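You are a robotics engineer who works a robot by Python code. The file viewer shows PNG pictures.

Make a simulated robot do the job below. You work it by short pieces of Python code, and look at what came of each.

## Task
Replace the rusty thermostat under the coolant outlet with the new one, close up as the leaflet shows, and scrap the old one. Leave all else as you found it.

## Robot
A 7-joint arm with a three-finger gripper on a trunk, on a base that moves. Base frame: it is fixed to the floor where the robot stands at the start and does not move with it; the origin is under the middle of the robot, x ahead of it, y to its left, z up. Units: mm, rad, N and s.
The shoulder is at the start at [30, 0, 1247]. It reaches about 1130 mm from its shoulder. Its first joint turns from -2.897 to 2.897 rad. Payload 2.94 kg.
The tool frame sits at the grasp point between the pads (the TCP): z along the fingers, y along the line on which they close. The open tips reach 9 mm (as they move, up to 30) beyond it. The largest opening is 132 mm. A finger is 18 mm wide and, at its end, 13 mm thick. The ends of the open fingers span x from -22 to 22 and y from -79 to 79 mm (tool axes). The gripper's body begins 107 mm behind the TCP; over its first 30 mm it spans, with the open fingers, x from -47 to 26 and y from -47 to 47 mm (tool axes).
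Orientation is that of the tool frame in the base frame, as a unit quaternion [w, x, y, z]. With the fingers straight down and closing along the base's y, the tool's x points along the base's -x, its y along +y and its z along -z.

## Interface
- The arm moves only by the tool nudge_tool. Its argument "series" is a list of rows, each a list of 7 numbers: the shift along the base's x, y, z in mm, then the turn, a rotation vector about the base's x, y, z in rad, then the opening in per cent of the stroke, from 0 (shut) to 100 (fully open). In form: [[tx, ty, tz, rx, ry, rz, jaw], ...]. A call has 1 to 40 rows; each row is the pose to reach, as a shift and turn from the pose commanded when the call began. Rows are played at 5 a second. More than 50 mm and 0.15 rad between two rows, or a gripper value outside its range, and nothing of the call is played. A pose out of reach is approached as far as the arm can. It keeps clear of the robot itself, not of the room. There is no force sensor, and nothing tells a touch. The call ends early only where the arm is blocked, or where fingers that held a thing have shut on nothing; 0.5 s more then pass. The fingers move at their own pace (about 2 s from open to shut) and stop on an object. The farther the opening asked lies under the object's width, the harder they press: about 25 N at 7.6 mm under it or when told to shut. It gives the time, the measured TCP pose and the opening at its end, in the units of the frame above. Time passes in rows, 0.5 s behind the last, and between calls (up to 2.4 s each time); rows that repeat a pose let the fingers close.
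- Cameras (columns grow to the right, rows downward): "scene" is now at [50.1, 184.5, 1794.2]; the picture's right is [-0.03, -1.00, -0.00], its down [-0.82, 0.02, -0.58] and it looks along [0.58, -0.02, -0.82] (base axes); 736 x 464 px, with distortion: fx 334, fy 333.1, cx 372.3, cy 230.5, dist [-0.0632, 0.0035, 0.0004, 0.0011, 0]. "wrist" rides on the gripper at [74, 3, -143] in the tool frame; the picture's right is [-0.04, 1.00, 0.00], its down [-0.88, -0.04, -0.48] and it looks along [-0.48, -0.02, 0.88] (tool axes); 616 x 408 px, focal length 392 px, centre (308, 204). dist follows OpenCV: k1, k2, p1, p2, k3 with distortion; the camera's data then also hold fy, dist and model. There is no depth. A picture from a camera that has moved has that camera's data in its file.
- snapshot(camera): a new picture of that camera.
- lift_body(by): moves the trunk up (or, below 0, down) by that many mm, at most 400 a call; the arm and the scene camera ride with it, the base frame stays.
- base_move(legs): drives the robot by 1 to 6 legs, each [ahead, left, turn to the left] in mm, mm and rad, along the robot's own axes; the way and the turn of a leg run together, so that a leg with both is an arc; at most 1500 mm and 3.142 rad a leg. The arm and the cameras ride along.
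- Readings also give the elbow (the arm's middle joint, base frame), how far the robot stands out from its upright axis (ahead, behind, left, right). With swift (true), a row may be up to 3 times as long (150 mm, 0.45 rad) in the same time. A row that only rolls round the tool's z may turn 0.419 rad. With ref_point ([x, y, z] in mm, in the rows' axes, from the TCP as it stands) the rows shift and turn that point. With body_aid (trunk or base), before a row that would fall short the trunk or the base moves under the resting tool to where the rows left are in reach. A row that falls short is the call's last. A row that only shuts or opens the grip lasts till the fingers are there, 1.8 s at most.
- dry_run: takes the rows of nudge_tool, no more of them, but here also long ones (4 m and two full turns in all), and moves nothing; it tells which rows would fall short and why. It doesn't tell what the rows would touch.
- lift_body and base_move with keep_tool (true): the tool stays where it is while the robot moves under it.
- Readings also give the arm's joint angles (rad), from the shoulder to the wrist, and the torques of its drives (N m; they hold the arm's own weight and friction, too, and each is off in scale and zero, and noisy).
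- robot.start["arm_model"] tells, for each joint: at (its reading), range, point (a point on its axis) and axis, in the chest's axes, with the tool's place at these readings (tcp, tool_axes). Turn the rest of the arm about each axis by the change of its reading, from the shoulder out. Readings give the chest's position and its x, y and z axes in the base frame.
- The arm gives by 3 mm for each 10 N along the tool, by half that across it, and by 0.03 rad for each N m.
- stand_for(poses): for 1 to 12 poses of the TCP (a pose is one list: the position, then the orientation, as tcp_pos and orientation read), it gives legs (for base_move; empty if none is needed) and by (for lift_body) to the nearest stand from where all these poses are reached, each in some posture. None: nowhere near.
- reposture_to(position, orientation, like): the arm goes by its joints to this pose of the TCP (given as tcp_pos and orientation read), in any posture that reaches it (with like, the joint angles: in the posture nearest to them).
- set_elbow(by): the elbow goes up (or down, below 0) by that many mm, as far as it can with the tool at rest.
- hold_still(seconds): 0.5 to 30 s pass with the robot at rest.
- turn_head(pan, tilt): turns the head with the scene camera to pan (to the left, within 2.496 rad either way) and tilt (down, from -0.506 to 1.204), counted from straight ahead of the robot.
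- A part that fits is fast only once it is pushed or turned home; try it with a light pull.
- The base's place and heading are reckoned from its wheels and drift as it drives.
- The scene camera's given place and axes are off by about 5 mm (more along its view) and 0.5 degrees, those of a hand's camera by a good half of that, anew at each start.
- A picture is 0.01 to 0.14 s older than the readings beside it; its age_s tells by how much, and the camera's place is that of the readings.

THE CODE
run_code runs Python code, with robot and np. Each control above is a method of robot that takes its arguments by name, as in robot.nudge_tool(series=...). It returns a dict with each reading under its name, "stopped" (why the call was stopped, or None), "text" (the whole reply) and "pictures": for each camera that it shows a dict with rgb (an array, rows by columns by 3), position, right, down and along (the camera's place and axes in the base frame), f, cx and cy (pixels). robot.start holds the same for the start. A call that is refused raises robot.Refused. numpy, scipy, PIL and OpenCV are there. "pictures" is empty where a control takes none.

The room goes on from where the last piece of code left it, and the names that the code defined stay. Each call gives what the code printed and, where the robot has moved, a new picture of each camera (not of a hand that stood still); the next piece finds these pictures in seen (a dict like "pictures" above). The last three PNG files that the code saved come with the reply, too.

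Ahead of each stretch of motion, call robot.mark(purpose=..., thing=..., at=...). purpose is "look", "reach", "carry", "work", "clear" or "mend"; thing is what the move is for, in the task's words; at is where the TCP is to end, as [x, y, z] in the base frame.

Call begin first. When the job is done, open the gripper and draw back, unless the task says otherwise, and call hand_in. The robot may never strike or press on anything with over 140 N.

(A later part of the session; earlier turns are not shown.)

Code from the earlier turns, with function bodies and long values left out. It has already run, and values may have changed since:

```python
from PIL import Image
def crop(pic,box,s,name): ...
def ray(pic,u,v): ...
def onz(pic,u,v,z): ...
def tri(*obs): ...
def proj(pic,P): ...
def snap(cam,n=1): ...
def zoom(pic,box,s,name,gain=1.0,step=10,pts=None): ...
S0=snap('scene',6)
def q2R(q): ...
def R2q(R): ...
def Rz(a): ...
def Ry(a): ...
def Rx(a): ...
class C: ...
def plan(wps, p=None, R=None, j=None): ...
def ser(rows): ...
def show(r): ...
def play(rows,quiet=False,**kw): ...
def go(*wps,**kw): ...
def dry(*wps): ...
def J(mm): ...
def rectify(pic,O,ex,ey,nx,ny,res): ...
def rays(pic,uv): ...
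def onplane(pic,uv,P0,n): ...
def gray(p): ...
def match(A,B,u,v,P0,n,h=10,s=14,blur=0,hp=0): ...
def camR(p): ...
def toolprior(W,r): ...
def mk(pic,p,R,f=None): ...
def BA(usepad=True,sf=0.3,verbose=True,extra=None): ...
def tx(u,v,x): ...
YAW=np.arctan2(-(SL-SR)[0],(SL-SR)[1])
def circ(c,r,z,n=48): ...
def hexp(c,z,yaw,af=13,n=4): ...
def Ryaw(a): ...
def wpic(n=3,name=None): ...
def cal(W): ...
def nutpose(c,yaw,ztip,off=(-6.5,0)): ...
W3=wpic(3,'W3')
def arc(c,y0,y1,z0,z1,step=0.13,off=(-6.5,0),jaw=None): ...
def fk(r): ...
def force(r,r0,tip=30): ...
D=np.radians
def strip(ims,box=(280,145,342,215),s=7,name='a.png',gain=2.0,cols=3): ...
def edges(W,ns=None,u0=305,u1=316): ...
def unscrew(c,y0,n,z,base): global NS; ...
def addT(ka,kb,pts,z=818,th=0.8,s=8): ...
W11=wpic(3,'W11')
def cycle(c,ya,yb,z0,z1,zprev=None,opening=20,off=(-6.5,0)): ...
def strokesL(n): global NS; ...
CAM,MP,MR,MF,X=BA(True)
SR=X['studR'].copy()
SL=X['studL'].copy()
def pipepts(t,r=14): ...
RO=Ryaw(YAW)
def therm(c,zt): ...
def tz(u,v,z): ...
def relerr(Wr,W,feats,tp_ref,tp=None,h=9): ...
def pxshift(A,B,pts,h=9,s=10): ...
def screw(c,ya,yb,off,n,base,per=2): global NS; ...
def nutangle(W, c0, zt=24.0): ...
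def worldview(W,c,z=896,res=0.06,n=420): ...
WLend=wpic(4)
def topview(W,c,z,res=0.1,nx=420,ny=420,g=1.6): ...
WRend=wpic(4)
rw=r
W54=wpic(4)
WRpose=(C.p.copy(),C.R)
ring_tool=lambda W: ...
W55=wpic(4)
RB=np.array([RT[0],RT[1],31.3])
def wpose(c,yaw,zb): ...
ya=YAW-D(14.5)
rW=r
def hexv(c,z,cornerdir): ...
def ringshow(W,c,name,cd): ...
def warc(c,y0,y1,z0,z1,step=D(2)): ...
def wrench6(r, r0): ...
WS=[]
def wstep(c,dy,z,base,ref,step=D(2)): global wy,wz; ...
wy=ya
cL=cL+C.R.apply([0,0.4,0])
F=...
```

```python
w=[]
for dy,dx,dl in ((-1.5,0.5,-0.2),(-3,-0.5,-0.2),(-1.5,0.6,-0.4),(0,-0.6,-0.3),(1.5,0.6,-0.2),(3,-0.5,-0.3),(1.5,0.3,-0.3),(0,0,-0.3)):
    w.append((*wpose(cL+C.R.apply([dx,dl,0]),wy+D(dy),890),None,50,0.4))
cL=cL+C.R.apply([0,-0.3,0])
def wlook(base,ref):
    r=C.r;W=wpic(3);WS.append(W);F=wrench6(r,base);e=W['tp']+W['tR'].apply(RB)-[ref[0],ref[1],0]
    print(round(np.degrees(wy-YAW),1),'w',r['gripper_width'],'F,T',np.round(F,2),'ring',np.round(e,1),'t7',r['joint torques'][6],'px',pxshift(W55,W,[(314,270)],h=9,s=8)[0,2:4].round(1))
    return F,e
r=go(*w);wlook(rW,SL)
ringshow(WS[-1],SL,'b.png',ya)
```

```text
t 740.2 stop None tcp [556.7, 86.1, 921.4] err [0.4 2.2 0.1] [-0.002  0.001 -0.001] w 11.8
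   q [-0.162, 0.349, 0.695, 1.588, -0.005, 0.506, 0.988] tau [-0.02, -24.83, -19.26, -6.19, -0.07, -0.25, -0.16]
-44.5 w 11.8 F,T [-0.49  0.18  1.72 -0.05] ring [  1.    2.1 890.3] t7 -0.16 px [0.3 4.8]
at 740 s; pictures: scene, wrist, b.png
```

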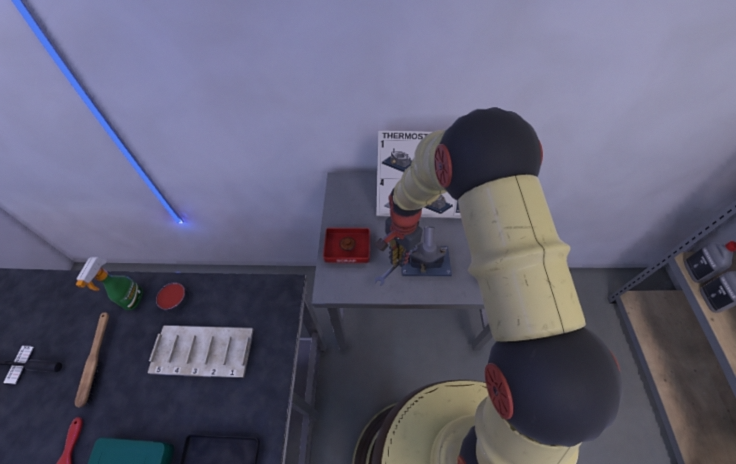

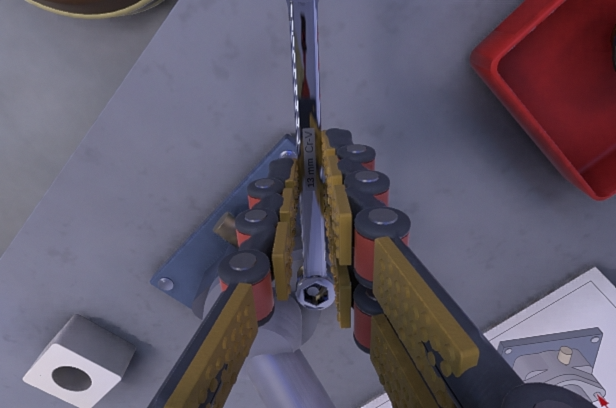

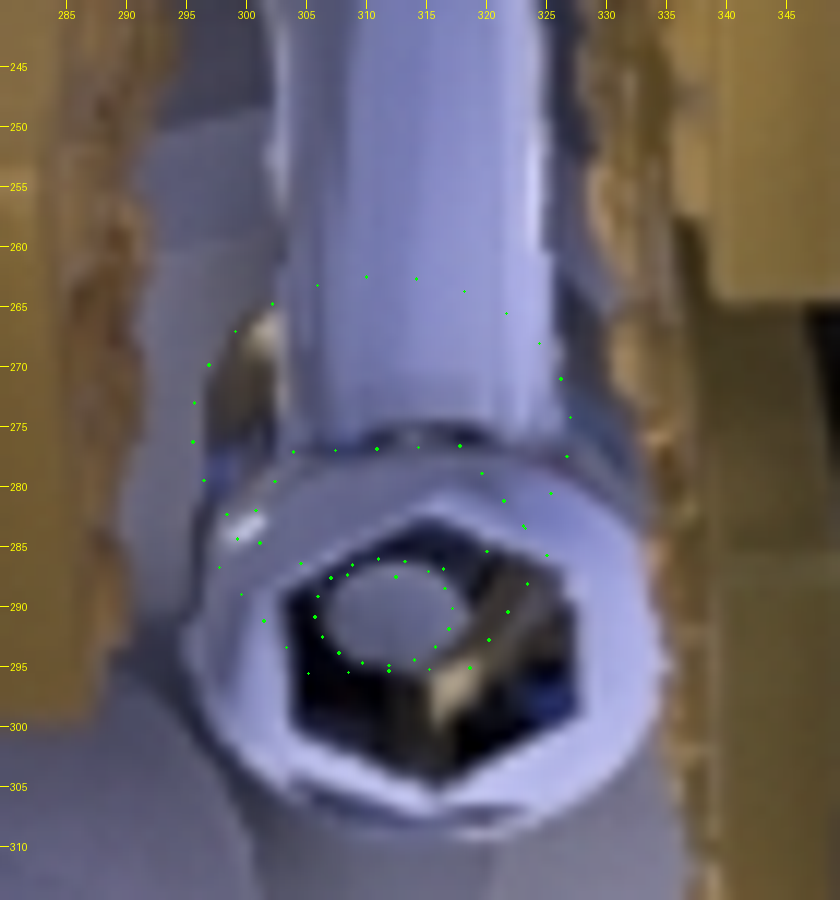

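```python
robot.mark(purpose='carry',thing='wrench',at=list(WRpose[0]))
p0=C.p.copy();pw=WRpose[0]
r=go((p0+[0,0,8],None,None,4),(p0+[0,0,20],None,None,12),([600,100,940],Ryaw(YAW-D(20)),None,25),([668,101,905],RO,None,28),(pw+[0,0,22],RO,None,20),(pw+[0,0,9],RO,None,7),(pw+[0,0,0.3],RO,None,2.3));print(force(r,rw))
W58=wpic(3)
strip([W54,W58],box=(270,0,350,320),s=4,name='c.png',gain=1.5)
```

```text
t 744.1 stop None tcp [682.9, 101.6, 849.4] err [-1.   1.1 -0.1] [-0.004  0.006  0.001] w 11.8
   q [-0.154, 0.738, 0.571, 1.194, -0.003, 0.639, 0.197] tau [-0.05, -33.21, -21.86, -7.35, -0.26, -0.28, -0.01]
[-0.399  0.138  1.018]
at 744 s; pictures: scene, wrist, c.png
```

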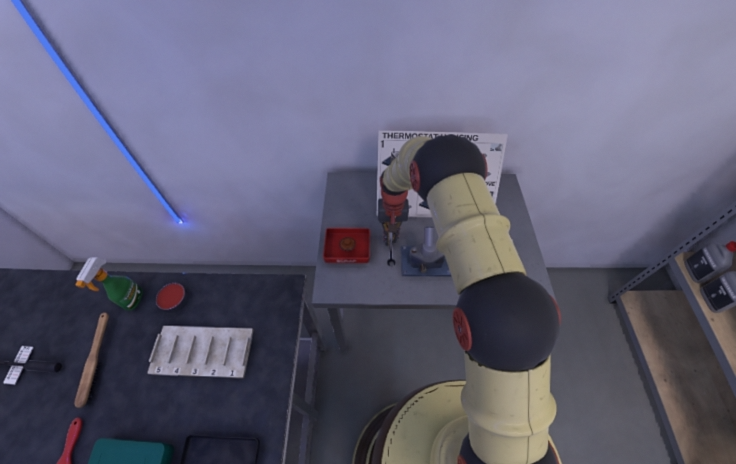

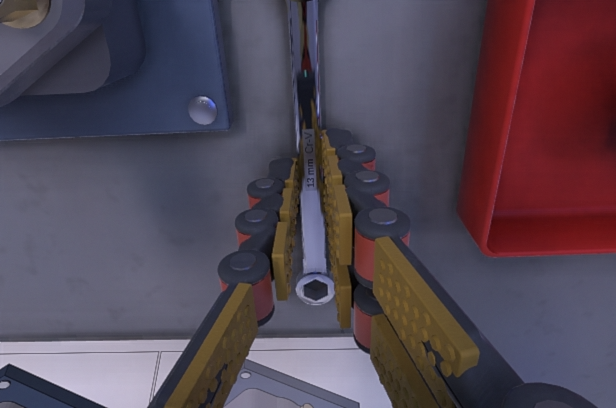

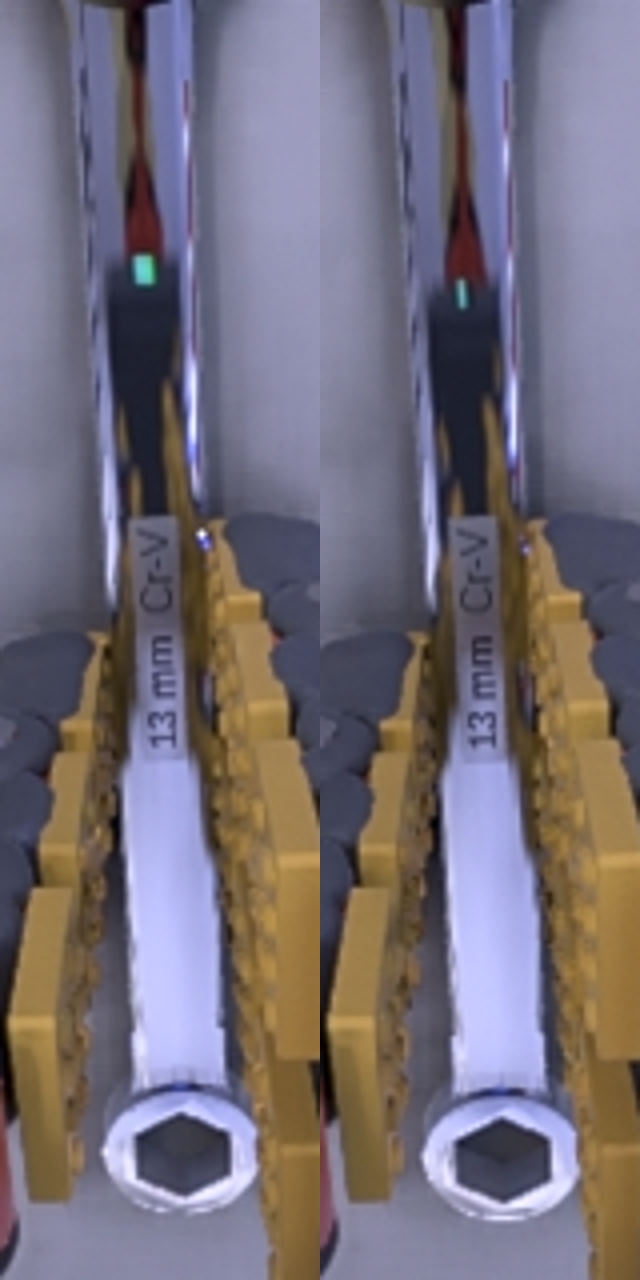

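```python
robot.mark(purpose='clear',thing='wrench',at=[575,5,1010])
r=go((None,None,J(26)),(C.p+[0,0,30],None,None,15),([665,100,950],RO,J(35),36),([615,65,1000],RO,J(65),36),([575,5,1010],RO,100,25))
WF=wpic(6);SF=snap('scene',6)
zoom(WF,(180,70,420,230),6,'a.png',1.6,20,pts=proj(cal(WF),np.r_[hexv(SL,896,YAW-D(14.5)),hexv(SR,896,YAW+D(45)),circ(SL,9,886,24),circ(SR,9,886,24),[X['pipe']]]))
a=[np.array(Image.fromarray(np.clip(S['rgb']*1.6,0,255).astype(np.uint8)).crop((305,190,560,310)).resize((1275,600),Image.BICUBIC)) for S in (S0,SF)]
Image.fromarray(np.vstack(a)).save('b.png')
Image.fromarray(np.vstack([np.hstack([worldview(W,SL) for W in (W11,WLend,WF)]),np.hstack([worldview(W,SR) for W in (W3,WRend,WF)])])).save('c.png')
```

```text
t 747.6 stop None tcp [576.2, 3.3, 1012.9] err [ 1.2 -1.7  2.9] [ 0.004 -0.002  0.003] w 132.3
   q [-0.005, 0.239, 0.62, 1.607, 0.002, 0.67, 0.042] tau [-1.01, -24.31, -21.24, -8.03, -0.04, 0.01, -0.11]
at 748 s; pictures: scene, wrist, a.png, b.png, c.png
```

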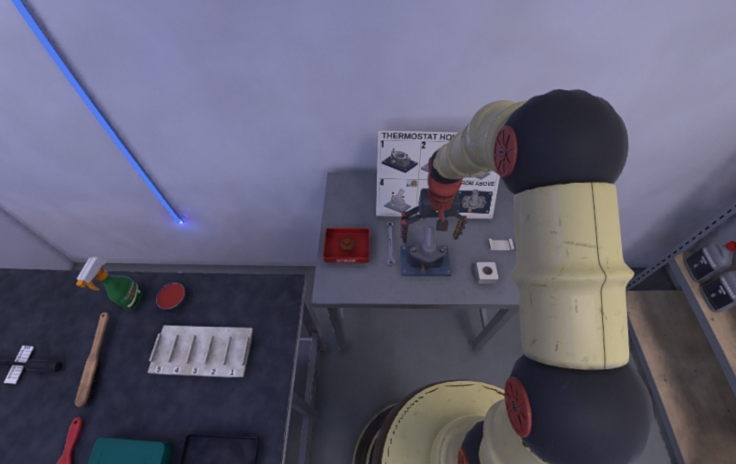

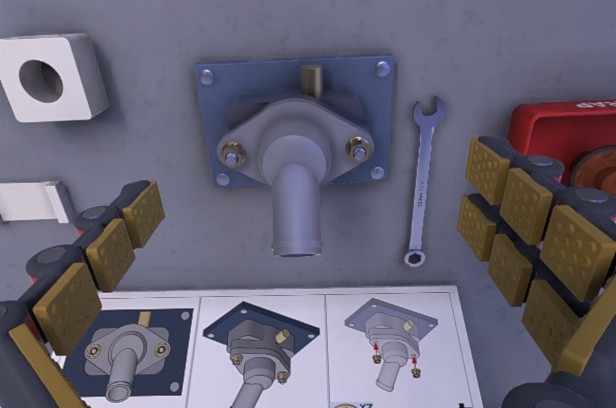

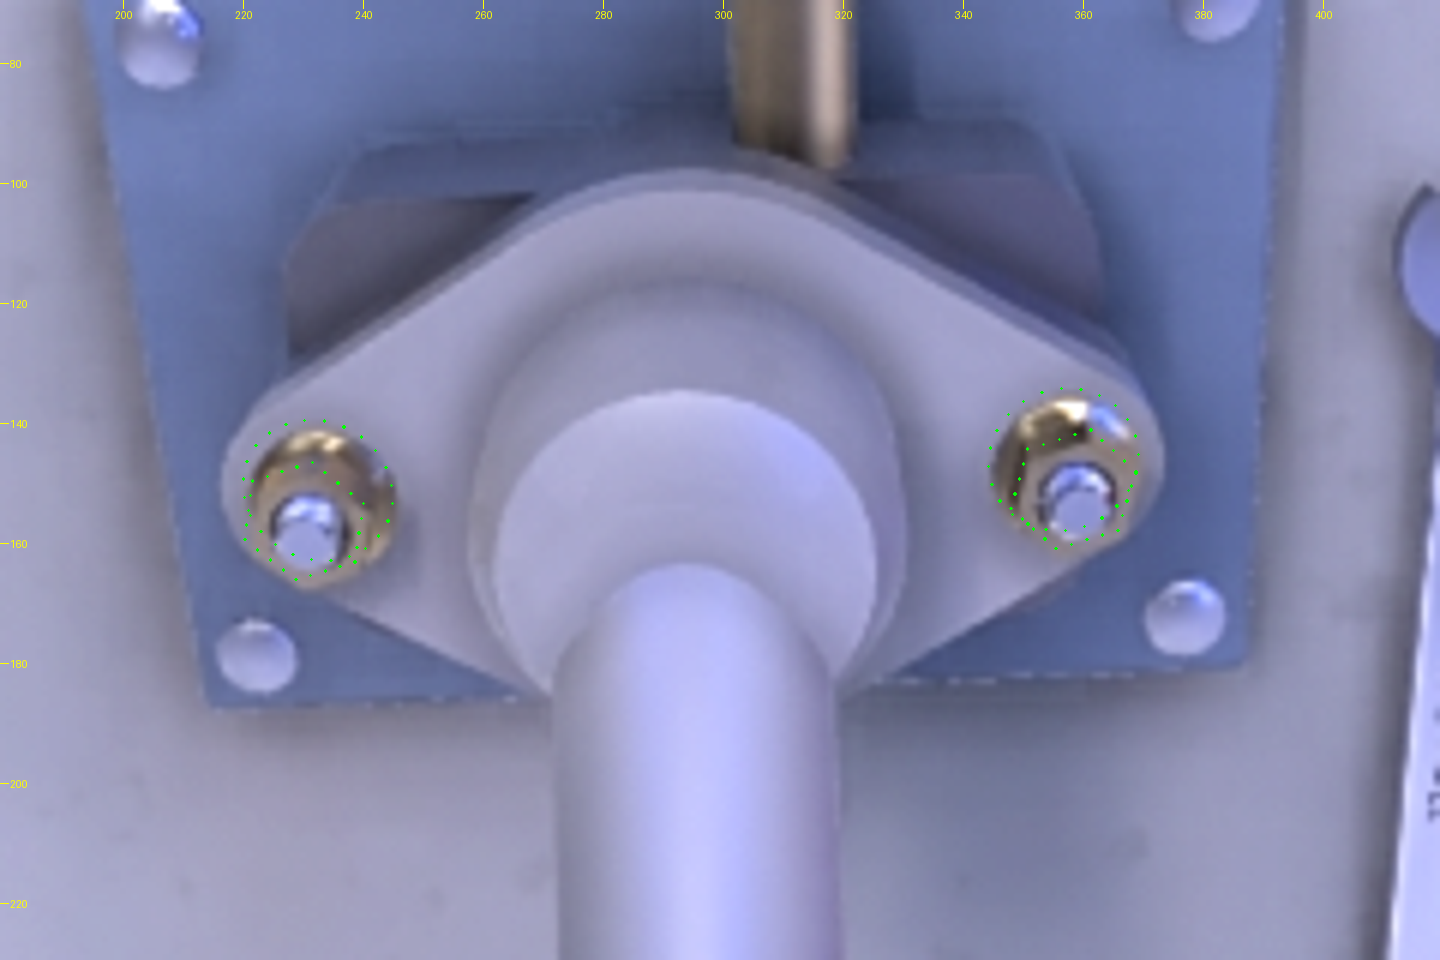

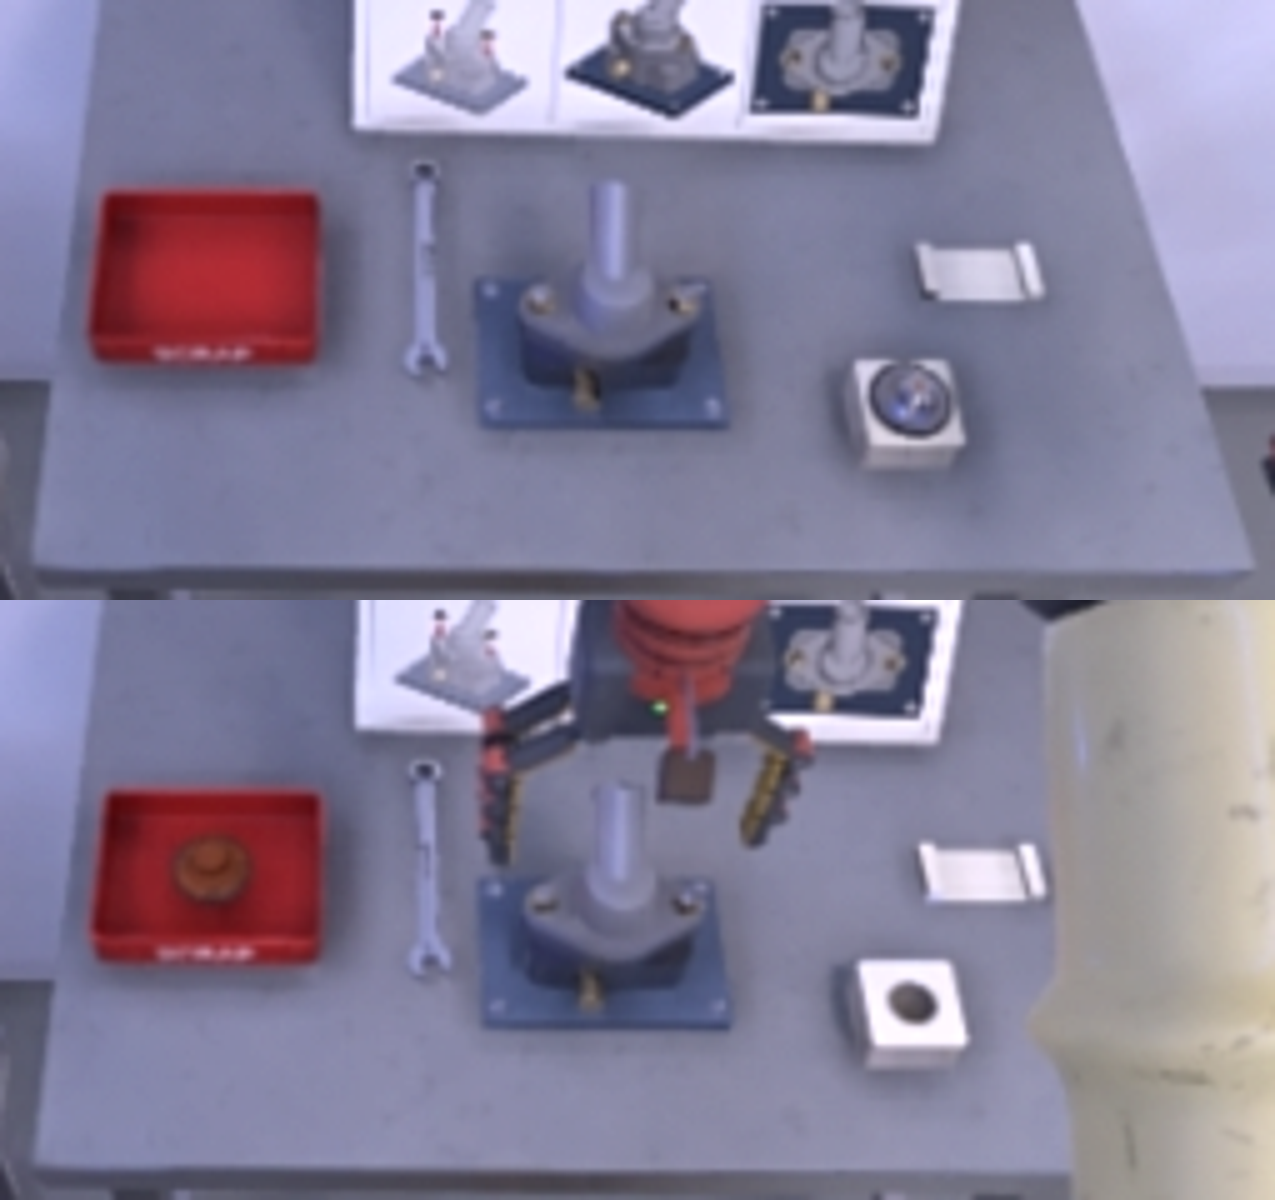

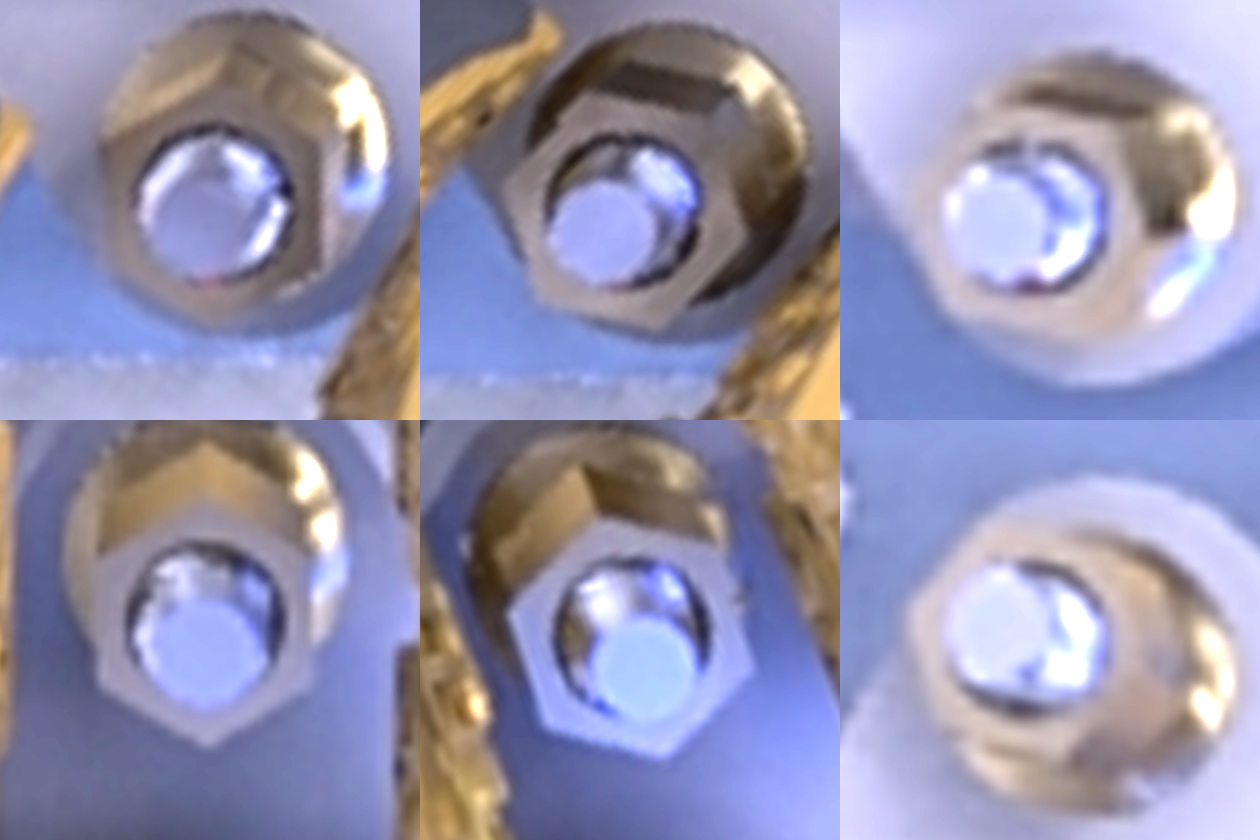

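Request:
hand_in()

```text
Handed in.
```

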